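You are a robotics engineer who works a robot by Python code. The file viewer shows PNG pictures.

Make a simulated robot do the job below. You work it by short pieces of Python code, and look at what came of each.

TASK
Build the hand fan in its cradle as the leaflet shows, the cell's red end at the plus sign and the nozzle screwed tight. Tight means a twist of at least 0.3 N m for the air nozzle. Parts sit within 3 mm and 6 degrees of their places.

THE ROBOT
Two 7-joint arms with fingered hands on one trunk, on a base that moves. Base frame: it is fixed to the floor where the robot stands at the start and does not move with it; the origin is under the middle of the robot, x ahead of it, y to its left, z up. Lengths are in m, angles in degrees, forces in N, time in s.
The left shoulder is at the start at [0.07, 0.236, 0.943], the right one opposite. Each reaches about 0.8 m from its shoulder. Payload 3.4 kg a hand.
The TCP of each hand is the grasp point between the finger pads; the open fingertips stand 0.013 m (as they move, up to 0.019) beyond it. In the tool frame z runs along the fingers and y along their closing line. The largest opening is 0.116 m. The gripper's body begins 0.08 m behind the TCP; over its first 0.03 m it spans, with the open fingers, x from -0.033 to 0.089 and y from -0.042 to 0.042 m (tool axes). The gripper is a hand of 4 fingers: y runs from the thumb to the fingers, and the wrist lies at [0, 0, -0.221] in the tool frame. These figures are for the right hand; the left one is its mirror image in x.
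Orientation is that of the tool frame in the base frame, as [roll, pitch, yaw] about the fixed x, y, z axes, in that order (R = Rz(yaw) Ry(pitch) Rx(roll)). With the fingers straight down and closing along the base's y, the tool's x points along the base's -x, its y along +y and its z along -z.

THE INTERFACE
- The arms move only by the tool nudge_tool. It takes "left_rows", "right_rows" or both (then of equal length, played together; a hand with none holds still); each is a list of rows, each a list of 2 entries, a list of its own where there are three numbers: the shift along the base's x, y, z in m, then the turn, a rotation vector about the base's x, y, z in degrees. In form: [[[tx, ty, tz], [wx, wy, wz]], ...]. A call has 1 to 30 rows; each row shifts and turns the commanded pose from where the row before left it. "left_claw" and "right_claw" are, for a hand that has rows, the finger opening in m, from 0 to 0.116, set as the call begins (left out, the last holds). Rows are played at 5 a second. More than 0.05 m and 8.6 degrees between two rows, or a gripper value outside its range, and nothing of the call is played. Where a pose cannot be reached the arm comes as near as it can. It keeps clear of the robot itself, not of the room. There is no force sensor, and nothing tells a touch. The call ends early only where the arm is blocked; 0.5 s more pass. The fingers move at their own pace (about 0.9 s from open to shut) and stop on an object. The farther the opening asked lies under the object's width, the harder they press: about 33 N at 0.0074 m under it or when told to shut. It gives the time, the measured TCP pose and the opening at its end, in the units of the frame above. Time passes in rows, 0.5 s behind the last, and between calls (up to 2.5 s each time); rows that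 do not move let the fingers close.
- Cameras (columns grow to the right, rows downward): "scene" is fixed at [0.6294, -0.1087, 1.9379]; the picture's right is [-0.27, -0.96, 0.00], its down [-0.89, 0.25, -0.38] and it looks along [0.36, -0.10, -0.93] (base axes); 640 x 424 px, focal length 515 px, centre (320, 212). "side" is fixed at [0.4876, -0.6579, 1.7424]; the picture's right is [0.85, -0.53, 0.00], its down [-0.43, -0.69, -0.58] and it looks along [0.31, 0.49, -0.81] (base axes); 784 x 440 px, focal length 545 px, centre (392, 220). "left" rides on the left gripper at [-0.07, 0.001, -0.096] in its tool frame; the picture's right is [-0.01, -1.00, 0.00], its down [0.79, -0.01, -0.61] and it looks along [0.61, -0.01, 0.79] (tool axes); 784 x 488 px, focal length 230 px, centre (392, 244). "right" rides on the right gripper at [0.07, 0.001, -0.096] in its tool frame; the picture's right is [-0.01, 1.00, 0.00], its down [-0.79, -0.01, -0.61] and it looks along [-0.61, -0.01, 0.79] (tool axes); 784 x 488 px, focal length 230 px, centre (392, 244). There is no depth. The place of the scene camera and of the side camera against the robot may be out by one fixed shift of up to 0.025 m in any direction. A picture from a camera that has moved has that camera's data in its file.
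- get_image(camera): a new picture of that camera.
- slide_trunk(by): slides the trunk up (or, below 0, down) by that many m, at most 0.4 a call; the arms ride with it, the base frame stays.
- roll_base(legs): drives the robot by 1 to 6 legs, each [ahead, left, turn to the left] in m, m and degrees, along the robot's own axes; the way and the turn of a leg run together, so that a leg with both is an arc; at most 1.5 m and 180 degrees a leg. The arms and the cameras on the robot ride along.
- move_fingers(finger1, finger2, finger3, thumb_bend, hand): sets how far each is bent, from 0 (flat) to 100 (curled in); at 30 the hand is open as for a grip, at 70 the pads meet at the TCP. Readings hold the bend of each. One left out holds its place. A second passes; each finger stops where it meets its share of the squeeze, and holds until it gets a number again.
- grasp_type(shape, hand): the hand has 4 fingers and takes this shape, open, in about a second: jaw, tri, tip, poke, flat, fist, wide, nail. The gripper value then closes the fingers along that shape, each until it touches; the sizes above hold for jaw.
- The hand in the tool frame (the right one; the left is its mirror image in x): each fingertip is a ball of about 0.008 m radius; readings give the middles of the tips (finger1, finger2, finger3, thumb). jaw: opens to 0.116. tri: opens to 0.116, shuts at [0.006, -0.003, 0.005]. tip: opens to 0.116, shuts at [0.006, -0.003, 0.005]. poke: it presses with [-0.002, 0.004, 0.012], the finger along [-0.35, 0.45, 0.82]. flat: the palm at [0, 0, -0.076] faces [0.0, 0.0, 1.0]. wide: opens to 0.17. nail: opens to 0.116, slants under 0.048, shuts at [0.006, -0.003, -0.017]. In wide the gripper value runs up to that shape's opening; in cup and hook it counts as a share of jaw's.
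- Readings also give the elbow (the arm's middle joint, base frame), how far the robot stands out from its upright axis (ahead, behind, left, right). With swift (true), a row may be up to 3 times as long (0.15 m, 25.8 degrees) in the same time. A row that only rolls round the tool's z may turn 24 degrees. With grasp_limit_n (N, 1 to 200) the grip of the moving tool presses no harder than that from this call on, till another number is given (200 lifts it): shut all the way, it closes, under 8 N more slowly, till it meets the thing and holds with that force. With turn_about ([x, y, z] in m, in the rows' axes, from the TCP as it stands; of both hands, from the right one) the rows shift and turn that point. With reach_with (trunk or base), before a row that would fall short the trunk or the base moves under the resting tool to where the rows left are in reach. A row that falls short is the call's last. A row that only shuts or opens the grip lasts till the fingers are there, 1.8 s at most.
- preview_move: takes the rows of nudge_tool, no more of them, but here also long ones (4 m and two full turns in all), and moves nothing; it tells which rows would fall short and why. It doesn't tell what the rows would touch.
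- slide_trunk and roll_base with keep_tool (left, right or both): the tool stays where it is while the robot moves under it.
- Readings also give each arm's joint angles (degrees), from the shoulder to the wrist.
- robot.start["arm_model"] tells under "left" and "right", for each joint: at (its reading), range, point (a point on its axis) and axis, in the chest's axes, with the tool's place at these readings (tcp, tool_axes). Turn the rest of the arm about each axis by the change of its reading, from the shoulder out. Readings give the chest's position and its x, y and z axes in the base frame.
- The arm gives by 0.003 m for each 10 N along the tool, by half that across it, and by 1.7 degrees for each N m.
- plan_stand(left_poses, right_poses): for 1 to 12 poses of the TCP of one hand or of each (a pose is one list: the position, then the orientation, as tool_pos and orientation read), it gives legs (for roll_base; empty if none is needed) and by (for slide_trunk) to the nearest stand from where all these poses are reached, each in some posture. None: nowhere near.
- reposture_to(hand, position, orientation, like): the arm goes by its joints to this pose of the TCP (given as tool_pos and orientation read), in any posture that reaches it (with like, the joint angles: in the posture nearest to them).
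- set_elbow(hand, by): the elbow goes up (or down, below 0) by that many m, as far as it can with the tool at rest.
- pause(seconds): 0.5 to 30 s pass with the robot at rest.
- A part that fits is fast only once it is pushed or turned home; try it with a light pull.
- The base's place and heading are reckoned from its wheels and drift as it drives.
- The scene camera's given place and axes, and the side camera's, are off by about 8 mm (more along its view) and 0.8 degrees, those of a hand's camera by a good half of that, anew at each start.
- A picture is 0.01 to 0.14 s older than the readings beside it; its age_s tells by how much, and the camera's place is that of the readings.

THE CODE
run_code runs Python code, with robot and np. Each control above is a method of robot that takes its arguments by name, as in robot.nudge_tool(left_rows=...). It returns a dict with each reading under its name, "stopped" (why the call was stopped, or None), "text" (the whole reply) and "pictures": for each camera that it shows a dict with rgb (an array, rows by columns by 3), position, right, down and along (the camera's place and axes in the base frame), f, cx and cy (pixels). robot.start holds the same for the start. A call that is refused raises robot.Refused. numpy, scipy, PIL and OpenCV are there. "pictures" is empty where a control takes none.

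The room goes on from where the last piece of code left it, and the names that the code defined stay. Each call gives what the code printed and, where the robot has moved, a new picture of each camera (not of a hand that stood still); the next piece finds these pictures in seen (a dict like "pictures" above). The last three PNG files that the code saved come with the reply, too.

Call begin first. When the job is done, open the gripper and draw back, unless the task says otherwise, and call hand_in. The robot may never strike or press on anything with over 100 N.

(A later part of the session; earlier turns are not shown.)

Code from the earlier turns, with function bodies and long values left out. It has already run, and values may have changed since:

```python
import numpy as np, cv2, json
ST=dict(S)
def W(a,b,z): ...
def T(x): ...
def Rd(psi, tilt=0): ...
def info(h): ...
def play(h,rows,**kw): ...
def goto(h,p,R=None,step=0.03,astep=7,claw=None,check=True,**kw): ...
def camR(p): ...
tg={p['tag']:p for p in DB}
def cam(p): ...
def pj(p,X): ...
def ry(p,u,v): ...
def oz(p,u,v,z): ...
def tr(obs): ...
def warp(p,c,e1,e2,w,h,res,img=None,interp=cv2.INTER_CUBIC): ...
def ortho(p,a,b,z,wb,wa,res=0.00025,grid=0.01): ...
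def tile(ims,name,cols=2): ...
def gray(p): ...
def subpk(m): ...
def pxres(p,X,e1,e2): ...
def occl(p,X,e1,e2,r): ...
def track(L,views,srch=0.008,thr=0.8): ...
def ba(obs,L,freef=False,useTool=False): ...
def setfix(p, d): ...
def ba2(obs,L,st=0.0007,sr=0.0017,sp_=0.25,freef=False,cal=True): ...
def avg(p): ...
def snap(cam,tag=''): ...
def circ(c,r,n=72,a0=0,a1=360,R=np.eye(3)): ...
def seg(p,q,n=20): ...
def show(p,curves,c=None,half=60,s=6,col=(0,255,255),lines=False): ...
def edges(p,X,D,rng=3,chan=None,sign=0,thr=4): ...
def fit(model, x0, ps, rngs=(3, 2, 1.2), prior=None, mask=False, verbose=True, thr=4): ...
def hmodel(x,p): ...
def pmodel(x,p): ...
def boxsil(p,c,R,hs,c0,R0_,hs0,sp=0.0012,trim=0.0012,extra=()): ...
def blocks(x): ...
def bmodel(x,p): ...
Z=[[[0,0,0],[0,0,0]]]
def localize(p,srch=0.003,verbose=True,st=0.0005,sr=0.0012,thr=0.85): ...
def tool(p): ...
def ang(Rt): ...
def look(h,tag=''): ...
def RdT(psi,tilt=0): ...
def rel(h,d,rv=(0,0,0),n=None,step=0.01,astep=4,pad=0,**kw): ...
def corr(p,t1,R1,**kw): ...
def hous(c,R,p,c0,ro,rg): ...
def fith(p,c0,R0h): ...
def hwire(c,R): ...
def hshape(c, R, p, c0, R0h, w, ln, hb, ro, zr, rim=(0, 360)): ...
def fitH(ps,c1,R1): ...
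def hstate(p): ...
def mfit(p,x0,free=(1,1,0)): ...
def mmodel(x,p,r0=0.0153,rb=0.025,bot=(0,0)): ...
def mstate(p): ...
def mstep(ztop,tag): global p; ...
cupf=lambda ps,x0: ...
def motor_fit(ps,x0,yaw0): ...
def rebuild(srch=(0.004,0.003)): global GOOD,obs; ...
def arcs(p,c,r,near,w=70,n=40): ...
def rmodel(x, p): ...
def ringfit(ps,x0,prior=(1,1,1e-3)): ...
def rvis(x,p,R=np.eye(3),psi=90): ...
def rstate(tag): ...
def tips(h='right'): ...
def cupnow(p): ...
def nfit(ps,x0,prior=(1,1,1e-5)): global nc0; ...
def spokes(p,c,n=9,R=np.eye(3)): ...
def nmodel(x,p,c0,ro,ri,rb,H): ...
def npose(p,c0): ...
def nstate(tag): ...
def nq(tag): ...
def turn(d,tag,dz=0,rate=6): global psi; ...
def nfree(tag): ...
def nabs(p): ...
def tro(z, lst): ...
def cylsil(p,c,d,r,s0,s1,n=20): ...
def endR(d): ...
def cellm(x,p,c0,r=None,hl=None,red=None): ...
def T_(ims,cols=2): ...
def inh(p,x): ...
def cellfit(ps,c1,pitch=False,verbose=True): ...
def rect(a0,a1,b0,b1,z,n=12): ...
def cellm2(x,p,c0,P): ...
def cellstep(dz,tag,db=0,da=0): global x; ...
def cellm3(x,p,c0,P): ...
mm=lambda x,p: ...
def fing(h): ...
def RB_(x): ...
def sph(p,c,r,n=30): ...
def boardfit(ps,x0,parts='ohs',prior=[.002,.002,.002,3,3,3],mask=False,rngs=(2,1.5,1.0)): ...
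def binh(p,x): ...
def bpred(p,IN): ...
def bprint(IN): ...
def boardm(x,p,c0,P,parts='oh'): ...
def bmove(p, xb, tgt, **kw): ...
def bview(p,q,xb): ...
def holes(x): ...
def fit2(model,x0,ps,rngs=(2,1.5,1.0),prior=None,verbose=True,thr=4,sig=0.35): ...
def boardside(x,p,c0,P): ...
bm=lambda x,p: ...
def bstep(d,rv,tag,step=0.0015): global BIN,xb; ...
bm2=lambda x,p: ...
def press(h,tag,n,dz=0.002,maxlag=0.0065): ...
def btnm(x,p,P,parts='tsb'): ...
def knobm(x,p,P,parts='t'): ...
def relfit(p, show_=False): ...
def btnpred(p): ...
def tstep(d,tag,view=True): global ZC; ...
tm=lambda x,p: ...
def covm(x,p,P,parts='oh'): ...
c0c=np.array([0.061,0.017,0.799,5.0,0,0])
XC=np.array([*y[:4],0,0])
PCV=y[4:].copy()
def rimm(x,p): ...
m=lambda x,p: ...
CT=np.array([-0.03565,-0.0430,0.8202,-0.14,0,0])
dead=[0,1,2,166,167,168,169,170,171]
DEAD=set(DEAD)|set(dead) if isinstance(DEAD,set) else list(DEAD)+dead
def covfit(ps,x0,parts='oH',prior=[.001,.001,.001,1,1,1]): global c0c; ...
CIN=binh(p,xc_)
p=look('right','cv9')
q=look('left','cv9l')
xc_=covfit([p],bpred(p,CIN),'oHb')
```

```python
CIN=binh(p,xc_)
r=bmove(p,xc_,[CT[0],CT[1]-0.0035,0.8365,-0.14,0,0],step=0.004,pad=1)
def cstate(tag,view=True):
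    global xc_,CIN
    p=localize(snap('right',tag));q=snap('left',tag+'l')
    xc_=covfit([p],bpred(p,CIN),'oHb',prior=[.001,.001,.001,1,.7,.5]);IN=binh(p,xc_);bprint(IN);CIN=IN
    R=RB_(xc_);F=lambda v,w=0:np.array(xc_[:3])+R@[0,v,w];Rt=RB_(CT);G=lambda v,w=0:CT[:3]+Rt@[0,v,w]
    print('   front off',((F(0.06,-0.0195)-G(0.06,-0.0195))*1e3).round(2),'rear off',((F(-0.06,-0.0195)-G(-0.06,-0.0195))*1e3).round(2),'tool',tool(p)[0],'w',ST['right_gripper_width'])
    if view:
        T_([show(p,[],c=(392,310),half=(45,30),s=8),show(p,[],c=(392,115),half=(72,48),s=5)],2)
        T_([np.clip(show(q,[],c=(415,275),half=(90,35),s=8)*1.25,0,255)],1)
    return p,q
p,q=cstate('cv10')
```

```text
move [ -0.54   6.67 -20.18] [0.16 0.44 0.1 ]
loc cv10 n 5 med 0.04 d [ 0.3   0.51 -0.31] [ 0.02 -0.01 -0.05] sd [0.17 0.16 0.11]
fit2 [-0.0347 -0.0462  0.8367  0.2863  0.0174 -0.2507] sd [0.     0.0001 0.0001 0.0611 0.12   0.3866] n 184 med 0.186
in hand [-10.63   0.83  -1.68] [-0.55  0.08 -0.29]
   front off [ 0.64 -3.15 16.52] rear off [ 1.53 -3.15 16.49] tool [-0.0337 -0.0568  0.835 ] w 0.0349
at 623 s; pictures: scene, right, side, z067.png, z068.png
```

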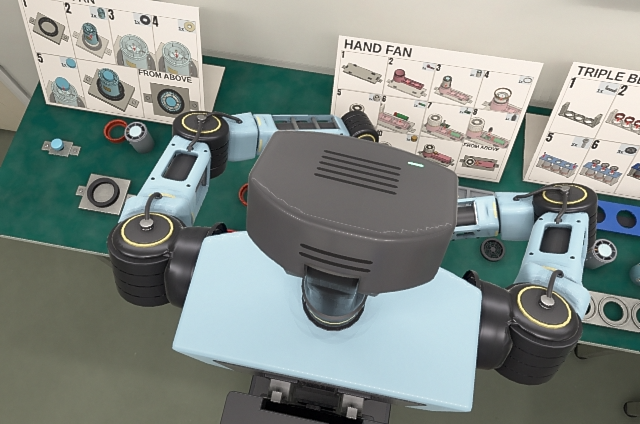

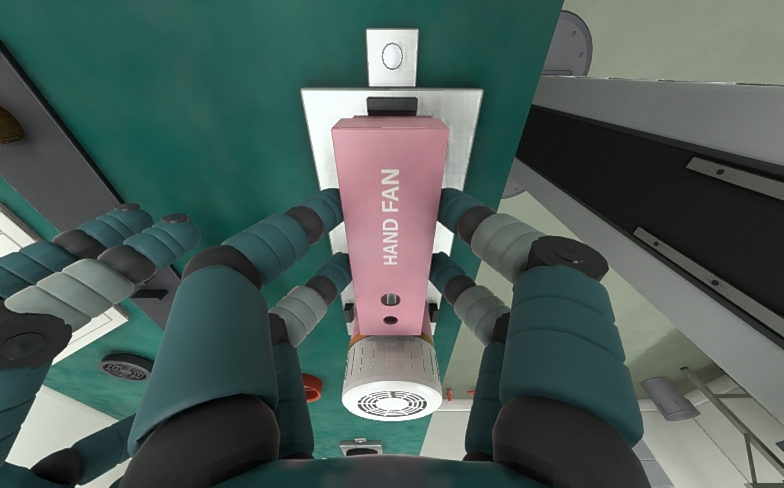

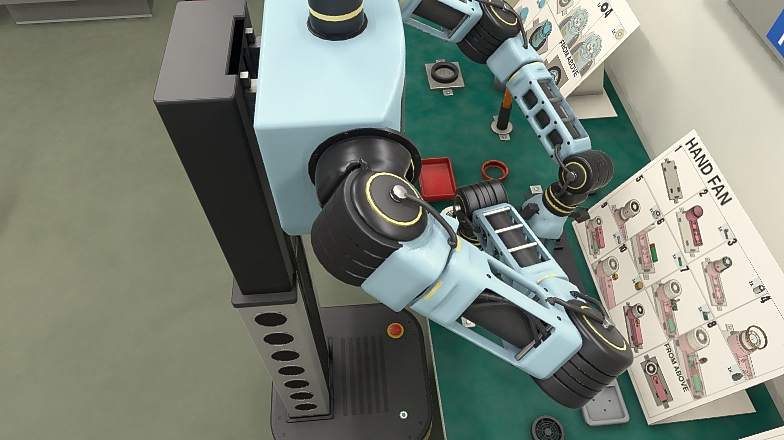

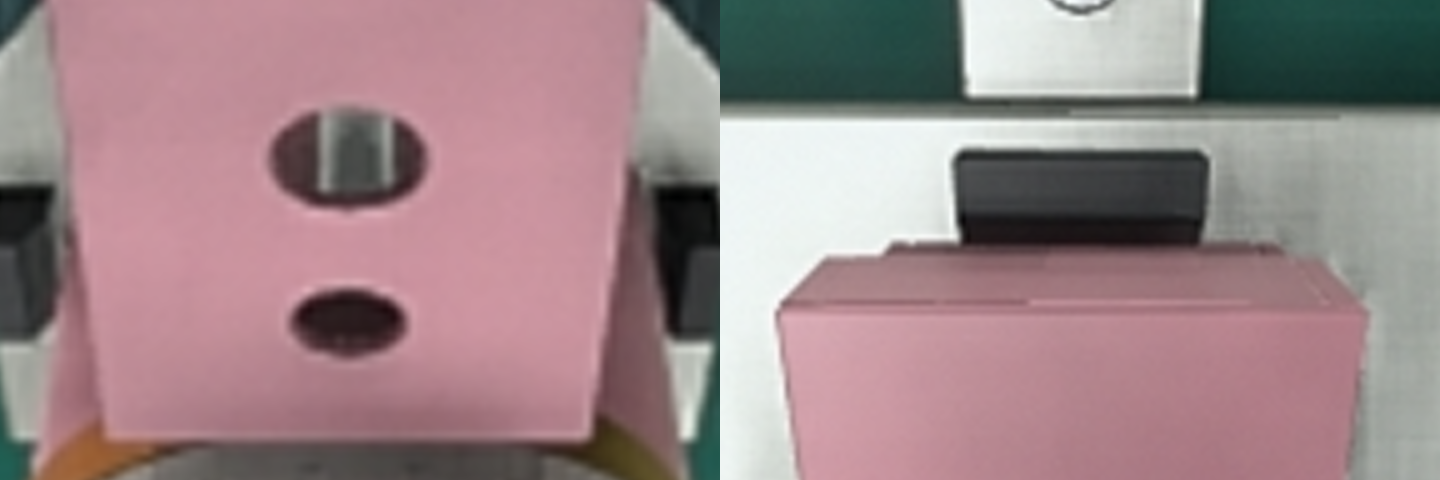

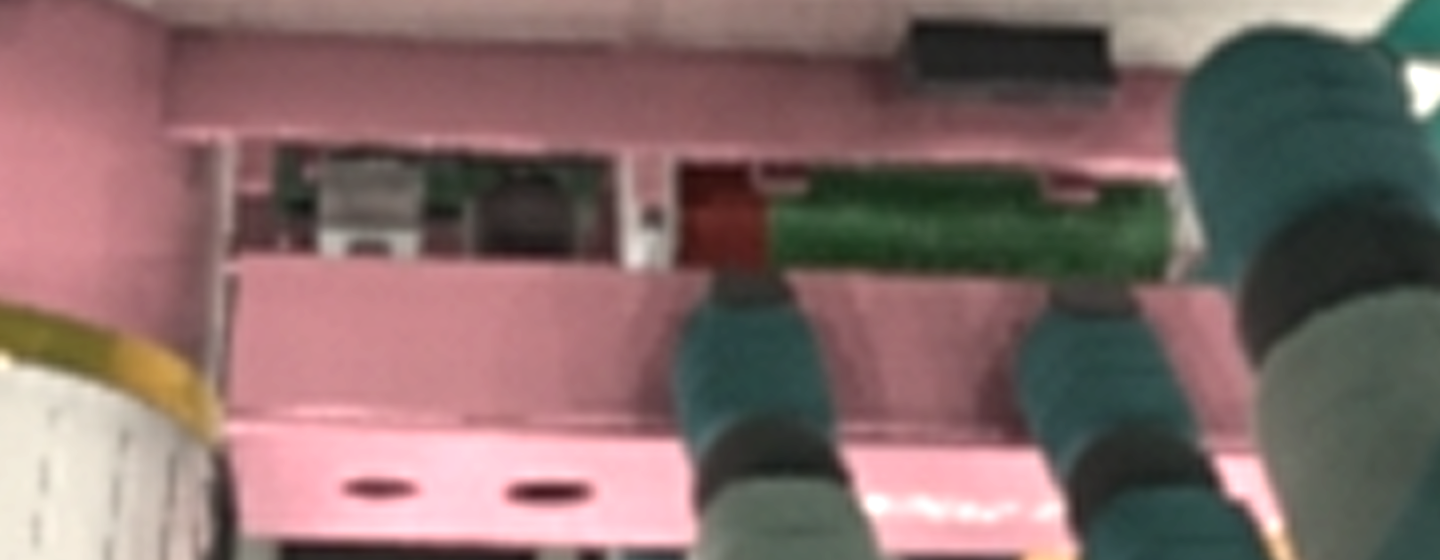

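```python
r=bmove(p,xc_,[CT[0],CT[1]-0.0008,0.8342,-0.14,0,0],step=0.001,pad=1)
p,q=cstate('cv11')
```

```text
move [-1.09  2.35 -2.51] [-0.02  0.25 -0.43]
loc cv11 n 5 med 0.04 d [0.16 0.46 0.32] [ 0.    0.02 -0.07] sd [0.12 0.13 0.1 ]
fit2 [-0.036  -0.0433  0.835   0.0368 -0.2108  0.5128] sd [0.0001 0.0001 0.0001 0.0614 0.122  0.3866] n 191 med 0.214
in hand [-11.11   0.31  -2.01] [-0.27  0.02  0.04]
   front off [-0.7  -0.37 14.62] rear off [-0.33 -0.37 15.06] tool [-0.0356 -0.0544  0.8331] w 0.033
at 624 s; pictures: scene, side, z069.png, z070.png
```

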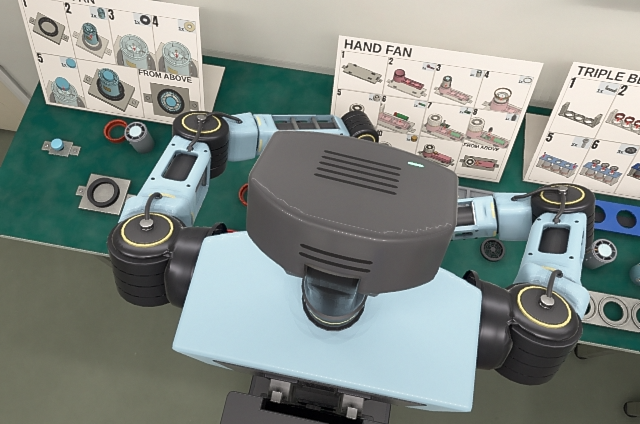

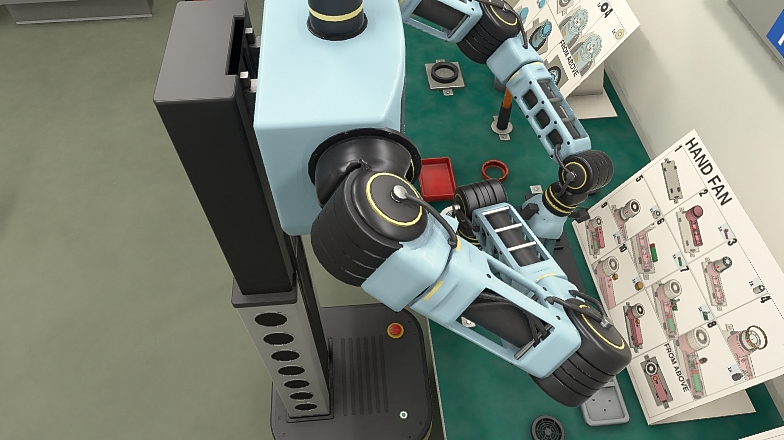

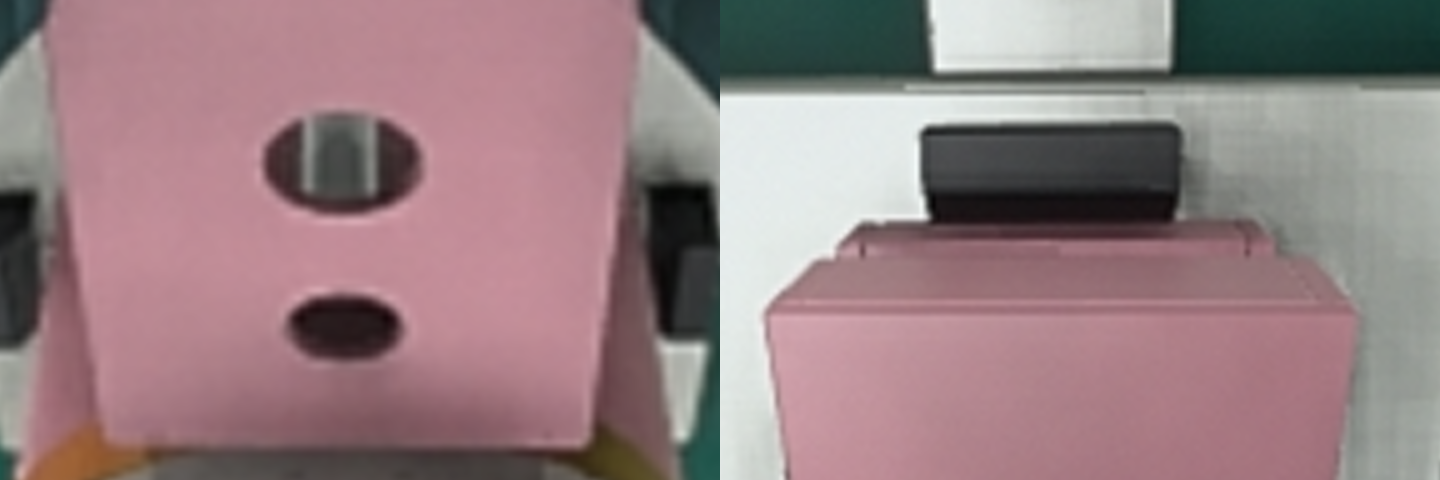

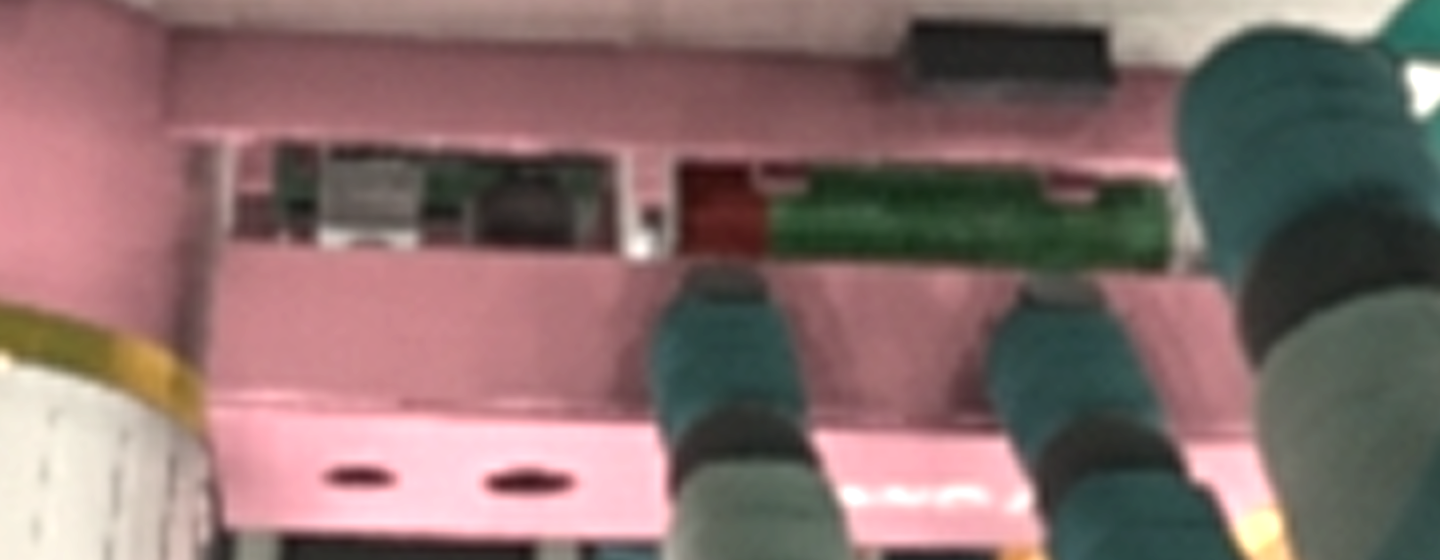

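```python
r=rel('right',[0.0005,-0.0004,-0.001],[0,0,-0.15],n=1)
r=rel('right',[0,0,-0.0045],step=0.0015,pad=1)
p,q=cstate('cv12')
```

```text
loc cv12 n 4 med 0.04 d [0.2  0.16 0.38] [ 0.01 -0.01 -0.06] sd [0.17 0.15 0.1 ]
fit2 [-0.035  -0.0434  0.83    0.1783 -0.1667  0.8055] sd [0.0001 0.0001 0.0001 0.0632 0.1271 0.4229] n 187 med 0.257
in hand [-10.98  -0.07  -2.39] [-0.13  0.02  0.34]
   front off [ 0.09 -0.46  9.67] rear off [ 0.75 -0.45 10.02] tool [-0.035  -0.0544  0.8277] w 0.0321
at 626 s; pictures: scene, right, side, z071.png, z072.png
```

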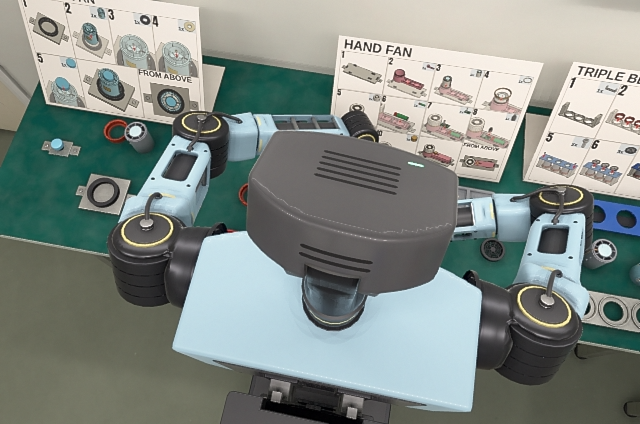

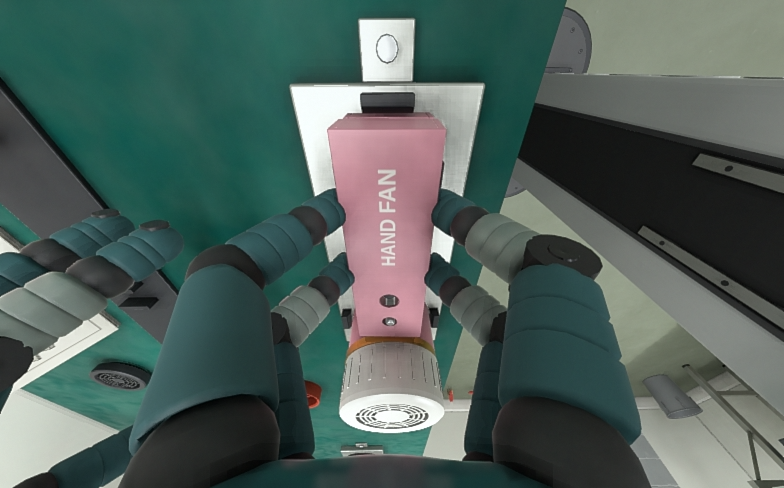

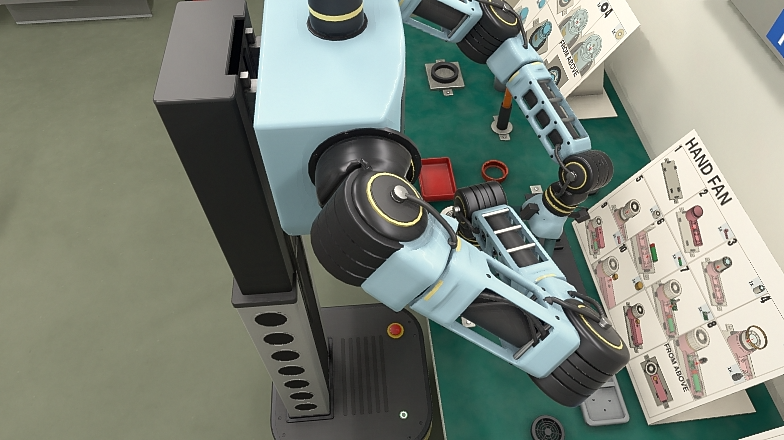

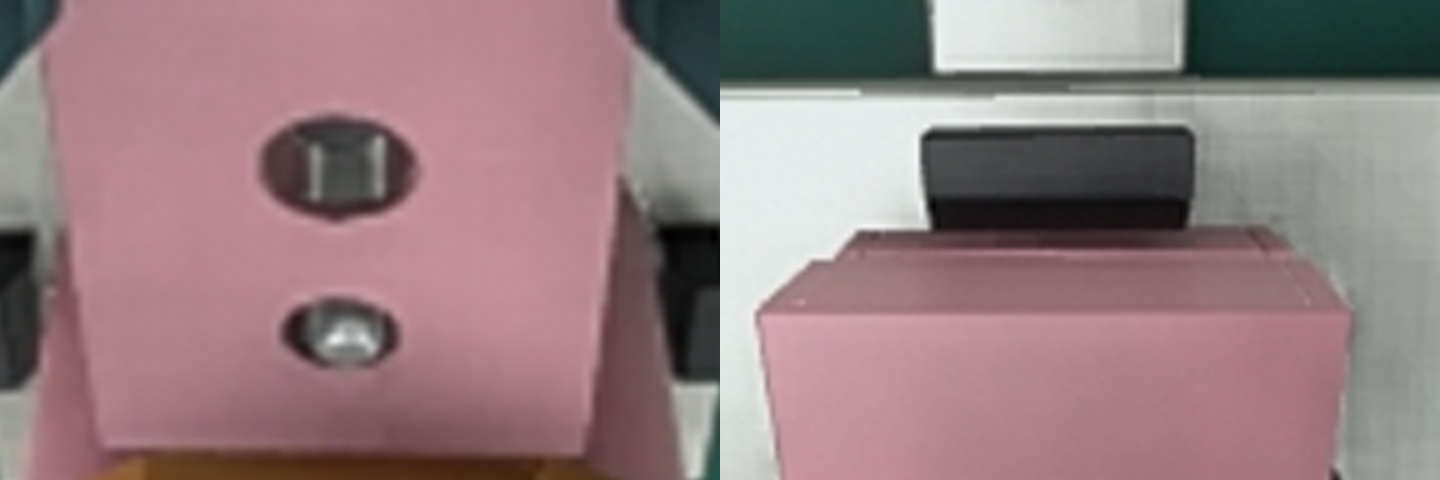

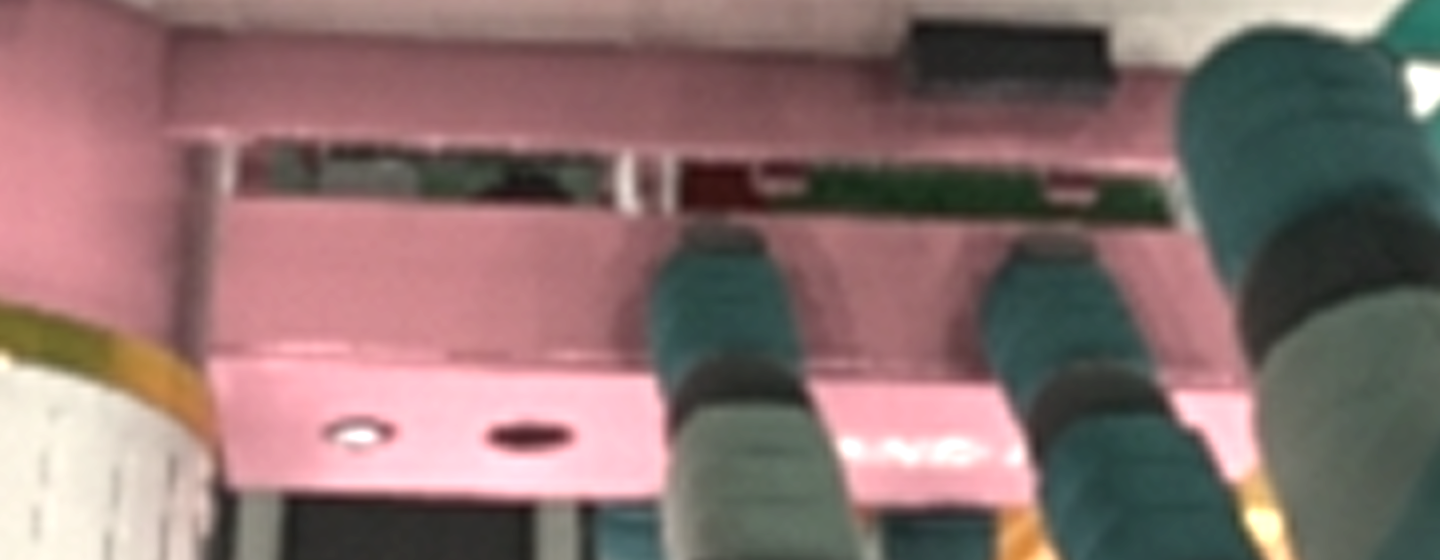

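```python
r=rel('right',[-0.0004,0.0001,-0.002],[0,0,-0.3],n=2,pad=1)
p,q=cstate('cv13',False)
ZC=tool(p)[0][2]
r=rel('right',[0,0,-0.003],step=0.001,pad=1);ZC-=0.003
p,q=cstate('cv14');print('lag',tool(p)[0][2]-ZC)
```

```text
loc cv13 n 4 med 0.04 d [ 0.08  0.11 -0.03] [ 0.   -0.   -0.01] sd [0.16 0.15 0.1 ]
fit2 [-0.0354 -0.0444  0.8273 -0.4596 -0.1035  0.9989] sd [0.0001 0.0001 0.0001 0.0702 0.1274 0.3809] n 183 med 0.229
in hand [-10.65   0.42  -2.19] [-0.26  0.04  0.36]
   front off [ 0.29 -1.41  7.  ] rear off [-0.38 -1.41  7.22] tool [-0.035  -0.055   0.8251] w 0.0319
loc cv14 n 4 med 0.04 d [ 0.16 -0.18  0.33] [-0.01 -0.01  0.03] sd [0.16 0.14 0.09]
fit2 [-0.0358 -0.0441  0.8245 -0.4571 -0.1475  1.012 ] sd [0.0001 0.0001 0.0001 0.0654 0.1164 0.3773] n 182 med 0.193
in hand [-10.65   0.41  -2.21] [-0.26  0.03  0.37]
   front off [-0.13 -1.12  4.12] rear off [-0.8  -1.12  4.43] tool [-0.0354 -0.0547  0.8223] w 0.0319
lag 0.00015875899964978846
at 628 s; pictures: scene, right, side, z073.png, z074.png
```

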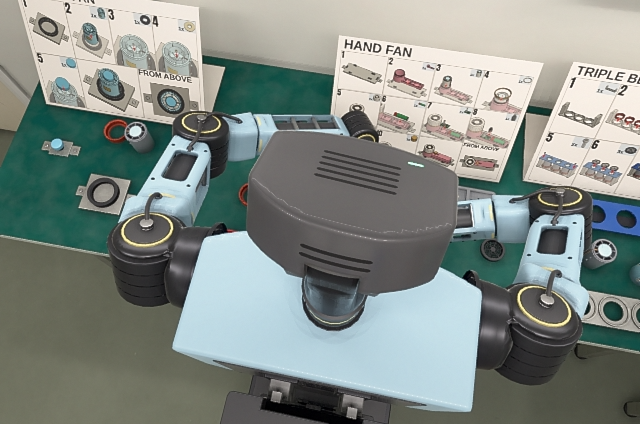

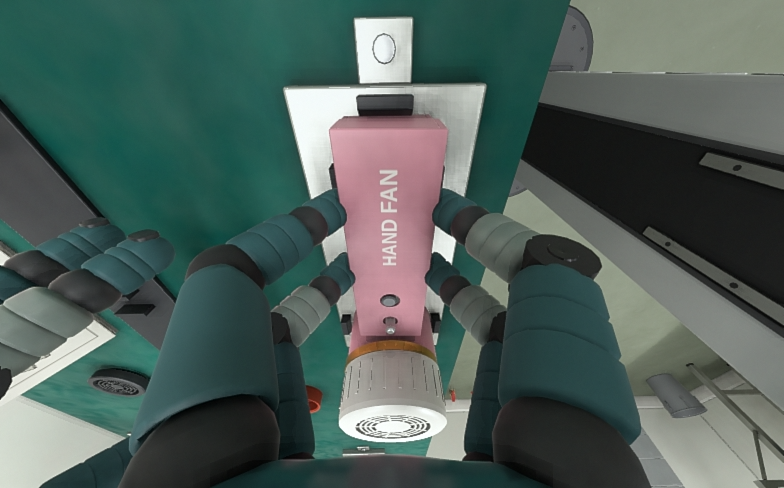

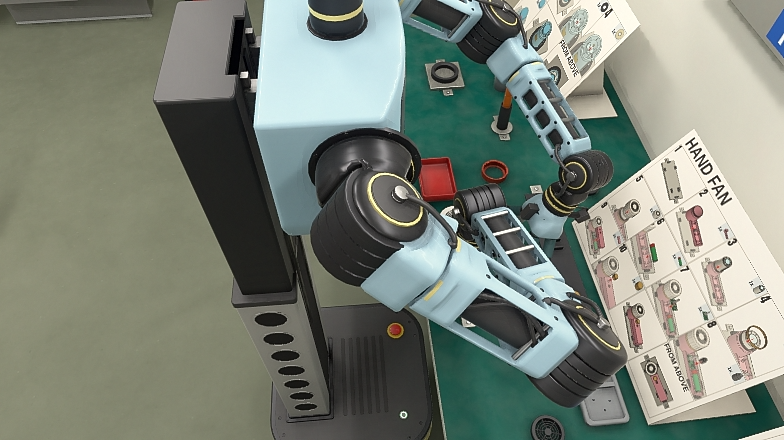

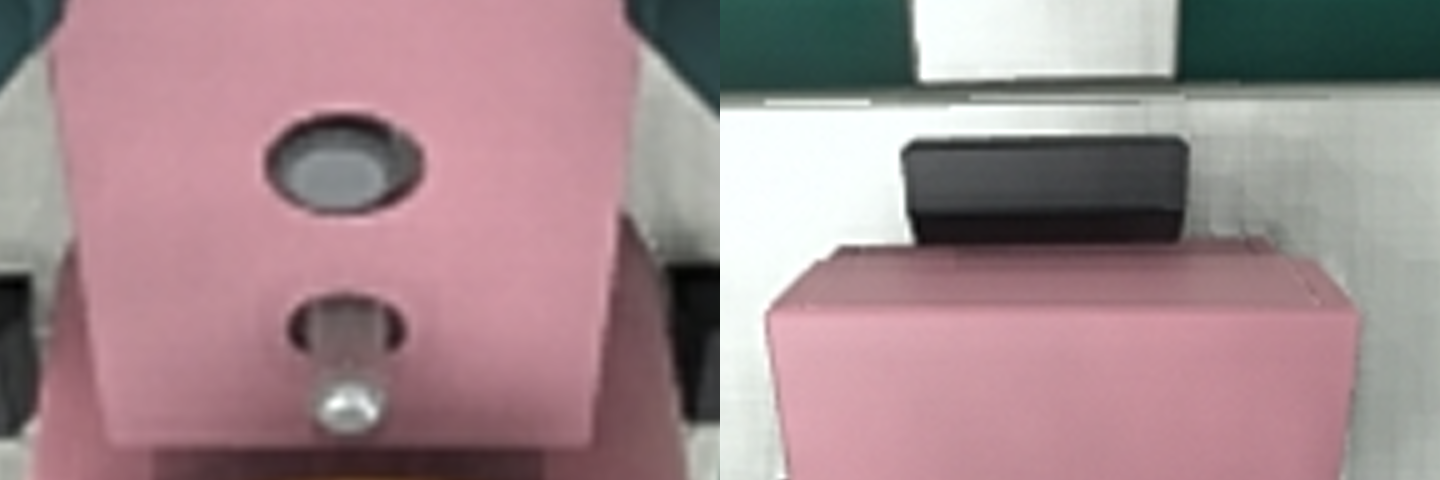

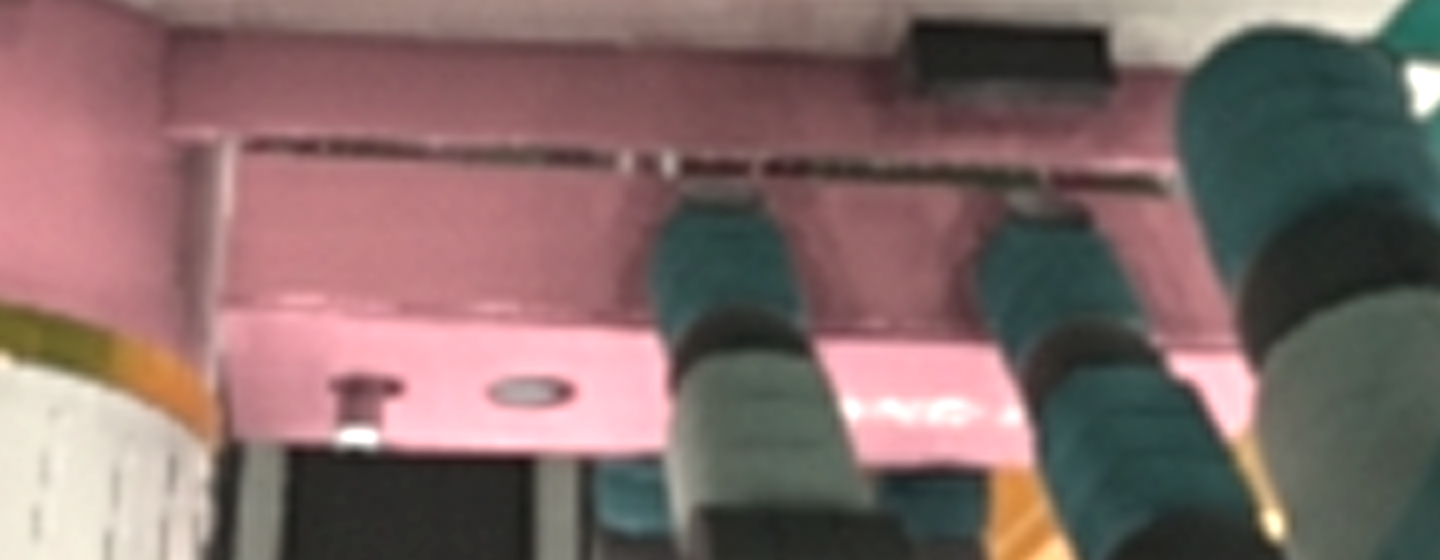

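```python
r=rel('right',[0.0004,0.0008,-0.001],[0,0,0.25],n=1,pad=1);ZC-=0.001
p,q=cstate('cv15',False);print('lag',tool(p)[0][2]-ZC)
r=rel('right',[0,0,-0.002],step=0.001,pad=1);ZC-=0.002
p,q=cstate('cv16',False);print('lag',tool(p)[0][2]-ZC)
r=rel('right',[0,0,-0.002],step=0.001,pad=1);ZC-=0.002
p,q=cstate('cv17');print('lag',tool(p)[0][2]-ZC)
```

```text
loc cv15 n 4 med 0.04 d [ 0.84 -0.64  0.19] [-0.03 -0.04 -0.01] sd [0.16 0.14 0.09]
fit2 [-0.0355 -0.0432  0.824  -0.4274 -0.2172  0.922 ] sd [0.0001 0.0001 0.0001 0.0625 0.1127 0.3783] n 189 med 0.22
in hand [-10.58   0.56  -2.31] [-0.28 -0.    0.32]
   front off [ 0.09 -0.24  3.61] rear off [-0.51 -0.24  4.07] tool [-0.035  -0.0538  0.8218] w 0.0311
lag 0.0006303222454820956
loc cv16 n 4 med 0.04 d [-0.13  0.75  0.23] [ 0.03  0.01 -0.05] sd [0.16 0.14 0.09]
fit2 [-0.036  -0.0429  0.8221 -0.3891 -0.2128  0.7923] sd [0.0001 0.0001 0.0001 0.0645 0.1222 0.3896] n 189 med 0.286
in hand [-10.81   0.61  -2.19] [-0.26 -0.07  0.21]
   front off [-0.35 -0.02  1.64] rear off [-0.88 -0.01  2.08] tool [-0.0354 -0.0538  0.8199] w 0.031
lag 0.0007547820406477168
loc cv17 n 4 med 0.02 d [-0.08 -0.21  0.09] [-0.01  0.    0.  ] sd [0.16 0.14 0.08]
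fit2 [-0.0357 -0.0425  0.821  -0.2861 -0.085   0.5653] sd [0.0001 0.0001 0.0001 0.062  0.1243 0.4151] n 183 med 0.256
in hand [-10.88   0.74  -2.42] [-0.15 -0.01  0.03]
   front off [-0.1   0.46  0.75] rear off [-0.41  0.46  0.93] tool [-0.035  -0.0534  0.8186] w 0.0311
lag 0.0014889496712421346
at 630 s; pictures: scene, right, side, z075.png, z076.png
```

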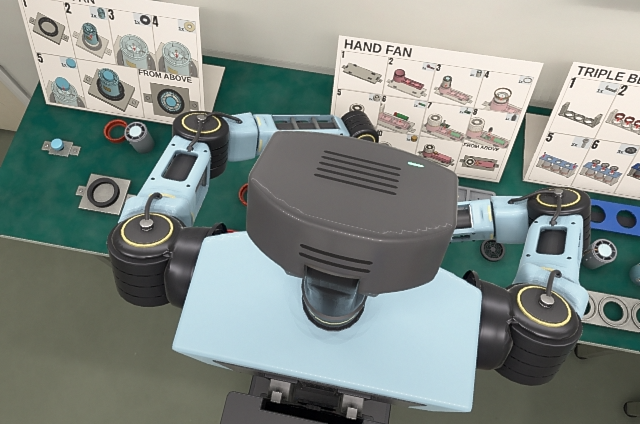

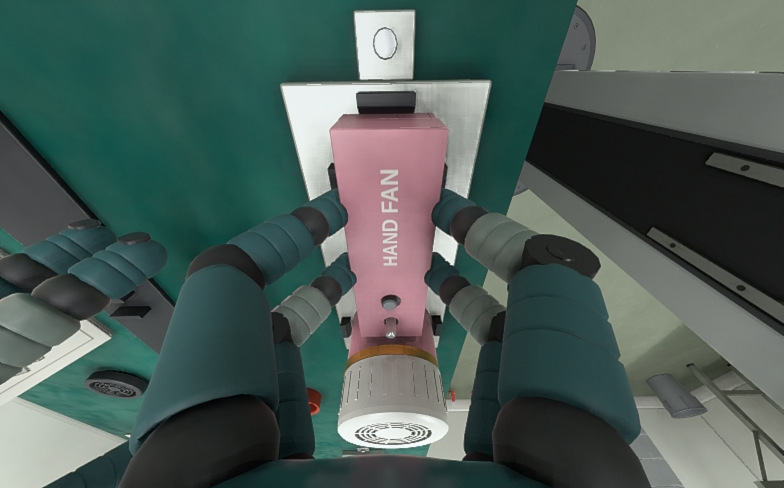

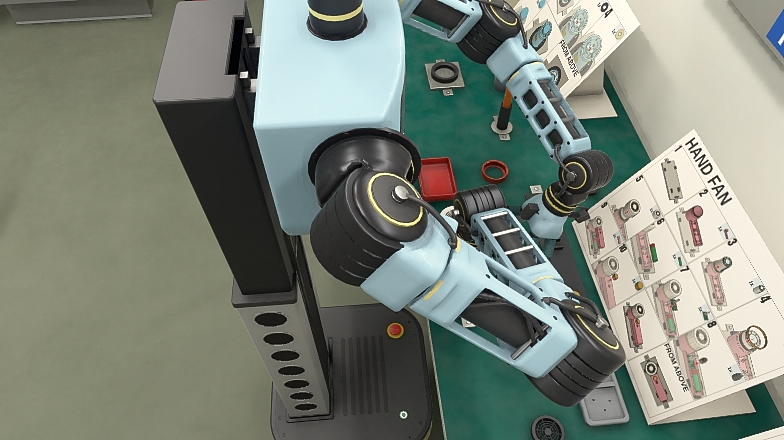

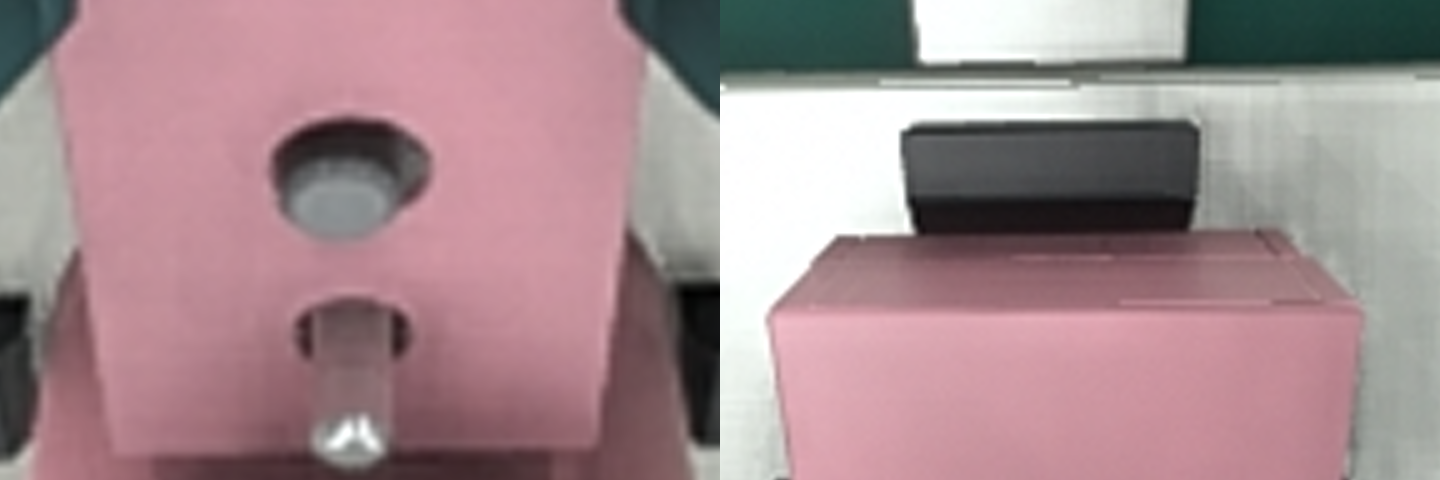

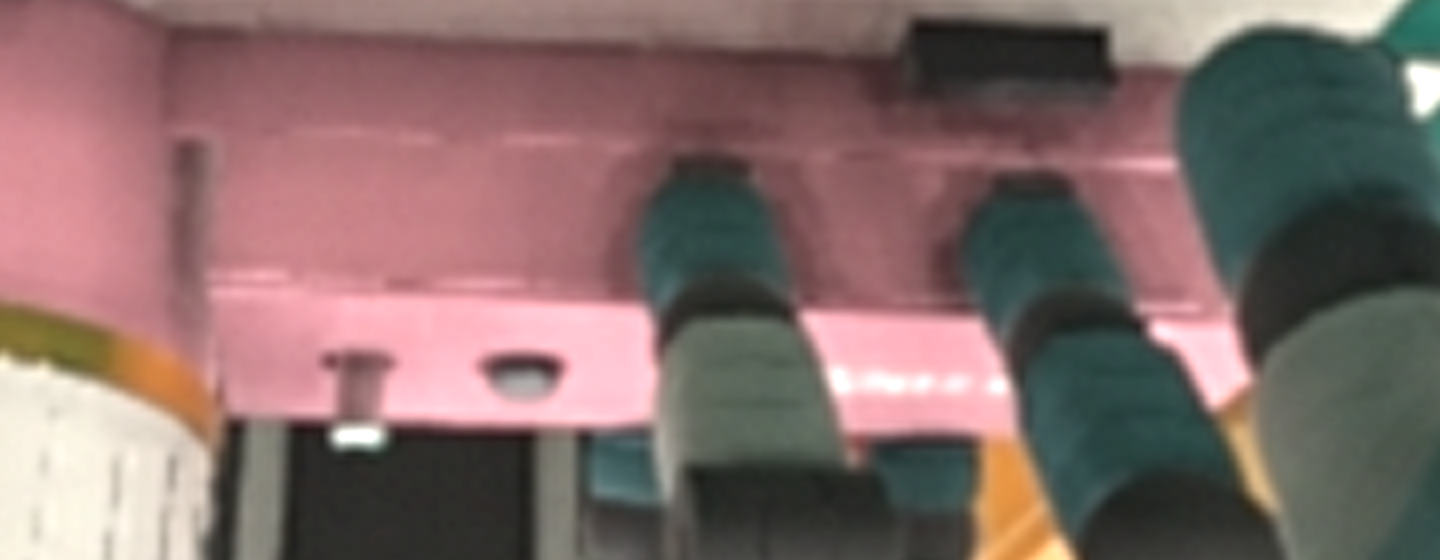

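```python
r=rel('right',[0,0,-0.002],step=0.001,pad=1);ZC-=0.002
p,q=cstate('cv18',False);print('lag',tool(p)[0][2]-ZC)
r=rel('right',[0,0,0.002],n=1,pad=1)
r=play('right',Z*3,right_claw=0.058);fing('right')
r=rel('right',[0,0,0.024],step=0.006,pad=1)
p=look('right','cv19');q=snap('left','cv19l')
x19=covfit([p],CT+[0,0,0.0005,0,0,0],'oh',prior=[.001,.001,.001,1,1,.5])
T_([np.clip(show(q,[],c=(415,275),half=(90,35),s=8)*1.25,0,255)],1)
```

```text
loc cv18 n 4 med 0.02 d [-0.01 -0.23  0.13] [-0.01  0.   -0.01] sd [0.16 0.14 0.08]
fit2 [-0.0357 -0.0427  0.8211 -0.296   0.1493  0.5689] sd [0.0001 0.0001 0.0001 0.0639 0.1221 0.3831] n 187 med 0.249
in hand [-10.72   0.78  -2.77] [-0.15  0.15  0.06]
   front off [-0.06  0.37  1.02] rear off [-0.38  0.37  0.71] tool [-0.0349 -0.0534  0.8183] w 0.0316
lag 0.00315443656855241
right bend [50.0, 50.0, 50.0, 50.0] tips [[18.9, 37.0, 4.1], [-18.6, 36.7, 5.2], [-19.0, -36.6, 5.0], [19.1, -36.6, 5.3]] w 0.0582
loc cv19 n 6 med 0.05 d [-0.32 -0.13 -0.06] [-0.02 -0.01  0.02] sd [0.12 0.14 0.11]
right tool [-0.035  -0.0537  0.8409] [89.84  0.1   0.49] w 0.0582
fit2 [-0.0359 -0.0426  0.821  -0.2082  0.0715 -0.0651] sd [0.0001 0.0001 0.0002 0.0722 0.1764 0.4212] n 167 med 0.242
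at 634 s; pictures: scene, right, side, z077.png
```

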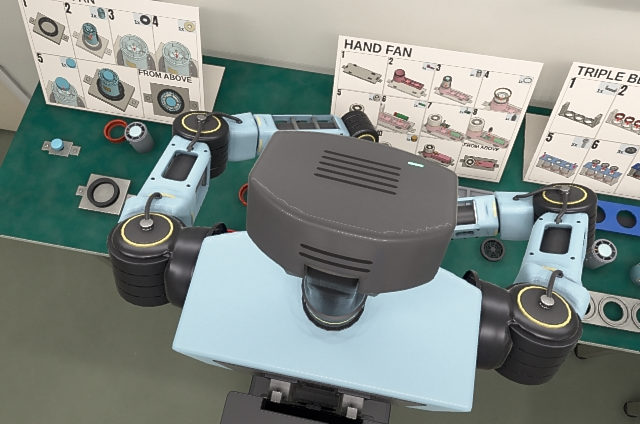

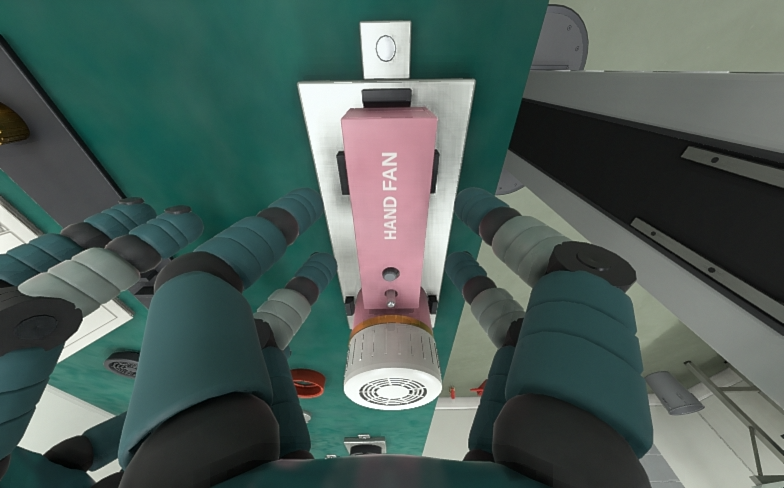

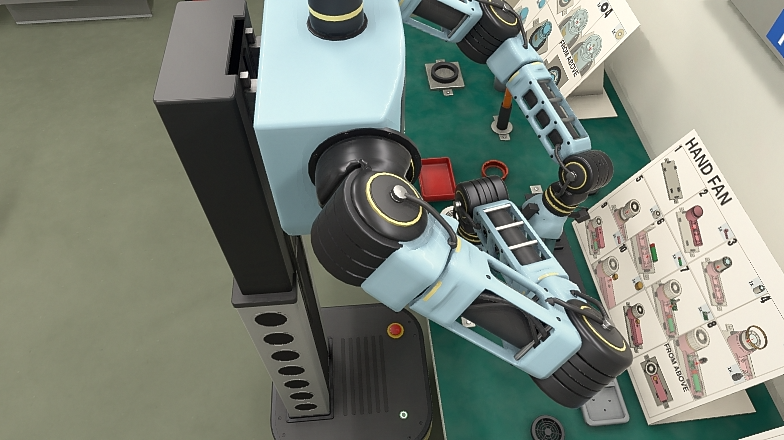

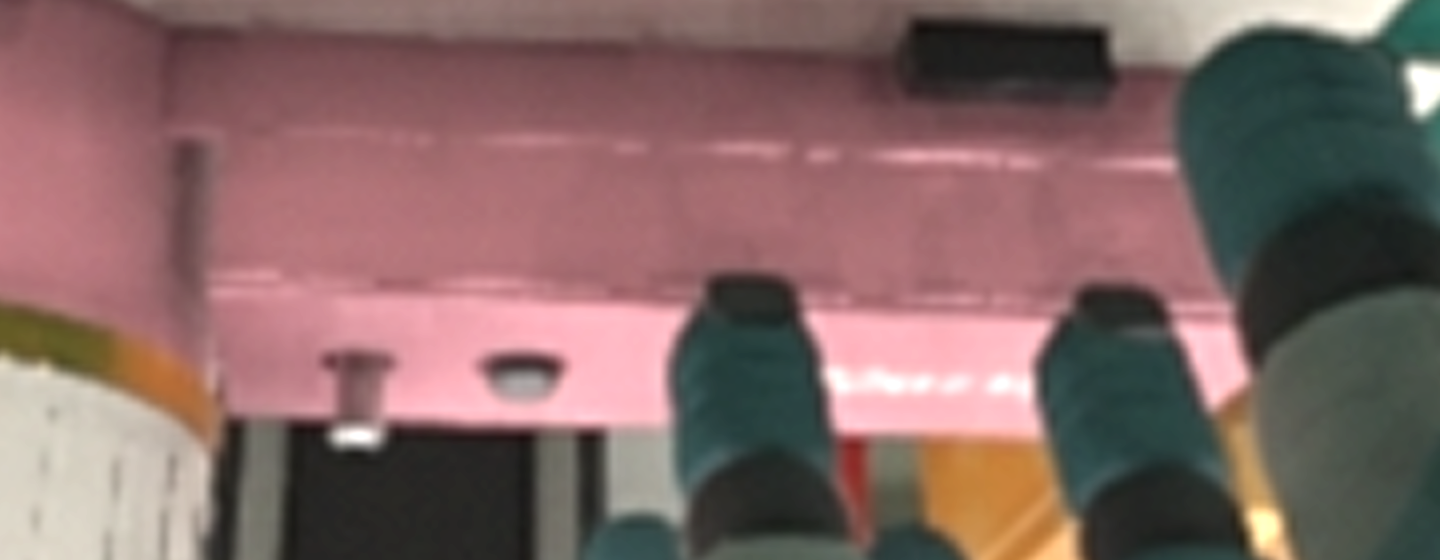

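```python
r=play('right',Z*3,right_claw=0.012,grasp_limit_n=30);fing('right')
p=look('right','cv20')
r=corr(p,[-0.0358,-0.055,0.8365],RdT(90),step=0.003,pad=1)
tot=press('right','cv21',8,0.002,0.0085);fing('right')
q=snap('left','cv21l')
r=rel('right',[0,0,tot+0.003],step=0.004,pad=1)
p=look('right','cv22');q=snap('left','cv22l')
x22=covfit([p],CT+[0,0,0.0005,0,0,0],'oh',prior=[.001,.001,.001,1,1,.5])
T_([np.clip(show(tg[t],[],c=(415,270),half=(90,25),s=8)*1.25,0,255) for t in ['cv19l','cv21l','cv22l']],1)
```

```text
right bend [68.0, 67.0, 67.0, 66.0] tips [[18.8, 12.0, 3.5], [-18.5, 13.1, 4.0], [-18.8, -12.8, 4.1], [18.5, -13.2, 4.3]] w 0.0113
loc cv20 n 6 med 0.08 d [-0.4  -0.2   0.03] [ 0.01 -0.05  0.05] sd [0.12 0.14 0.12]
right tool [-0.0349 -0.0539  0.841 ] [89.81  0.15  0.52] w 0.0113
loc cv21_s n 5 med 0.06 d [0.59 0.72 0.4 ] [ 0.    0.02 -0.03] sd [0.12 0.14 0.11]
loc cv21_0 n 5 med 0.04 d [0.23 0.35 0.58] [-0.01  0.03 -0.03] sd [0.12 0.13 0.11]
   cmd 0.8352 [-0.0357 -0.0545  0.8361] lag 0.9 0.012 None
loc cv21_1 n 5 med 0.06 d [0.24 0.36 0.61] [-0.02  0.04 -0.04] sd [0.12 0.13 0.11]
   cmd 0.8332 [-0.036  -0.0545  0.8358] lag 2.7 0.0129 None
loc cv21_2 n 5 med 0.04 d [-0.12 -0.2   0.69] [-0.03  0.03  0.02] sd [0.12 0.13 0.11]
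   cmd 0.8312 [-0.0357 -0.0544  0.8358] lag 4.7 0.0121 None
loc cv21_3 n 5 med 0.08 d [-0.16 -0.27  0.7 ] [-0.01  0.01  0.  ] sd [0.12 0.14 0.11]
   cmd 0.8292 [-0.0361 -0.0545  0.8361] lag 6.9 0.011 None
loc cv21_4 n 5 med 0.09 d [-0.16 -0.25  0.74] [-0.03  0.03  0.01] sd [0.12 0.14 0.11]
   cmd 0.8272 [-0.0361 -0.0544  0.836 ] lag 8.9 0.011 None
right bend [66.0, 66.0, 66.0, 66.0] tips [[19.3, 14.0, 5.2], [-18.3, 14.8, 4.9], [-19.5, -14.3, 4.3], [19.5, -14.1, 5.0]] w 0.011
loc cv22 n 7 med 0.11 d [-0.44  0.96 -0.03] [0.02 0.   0.07] sd [0.12 0.14 0.12]
right tool [-0.0363 -0.054   0.84  ] [90.32  0.05  0.13] w 0.0149
fit2 [-0.0357 -0.0424  0.8209 -0.0903  0.0221 -0.0052] sd [0.0001 0.0001 0.0002 0.0783 0.1829 0.4186] n 131 med 0.186
at 641 s; pictures: scene, right, side, z078.png
```

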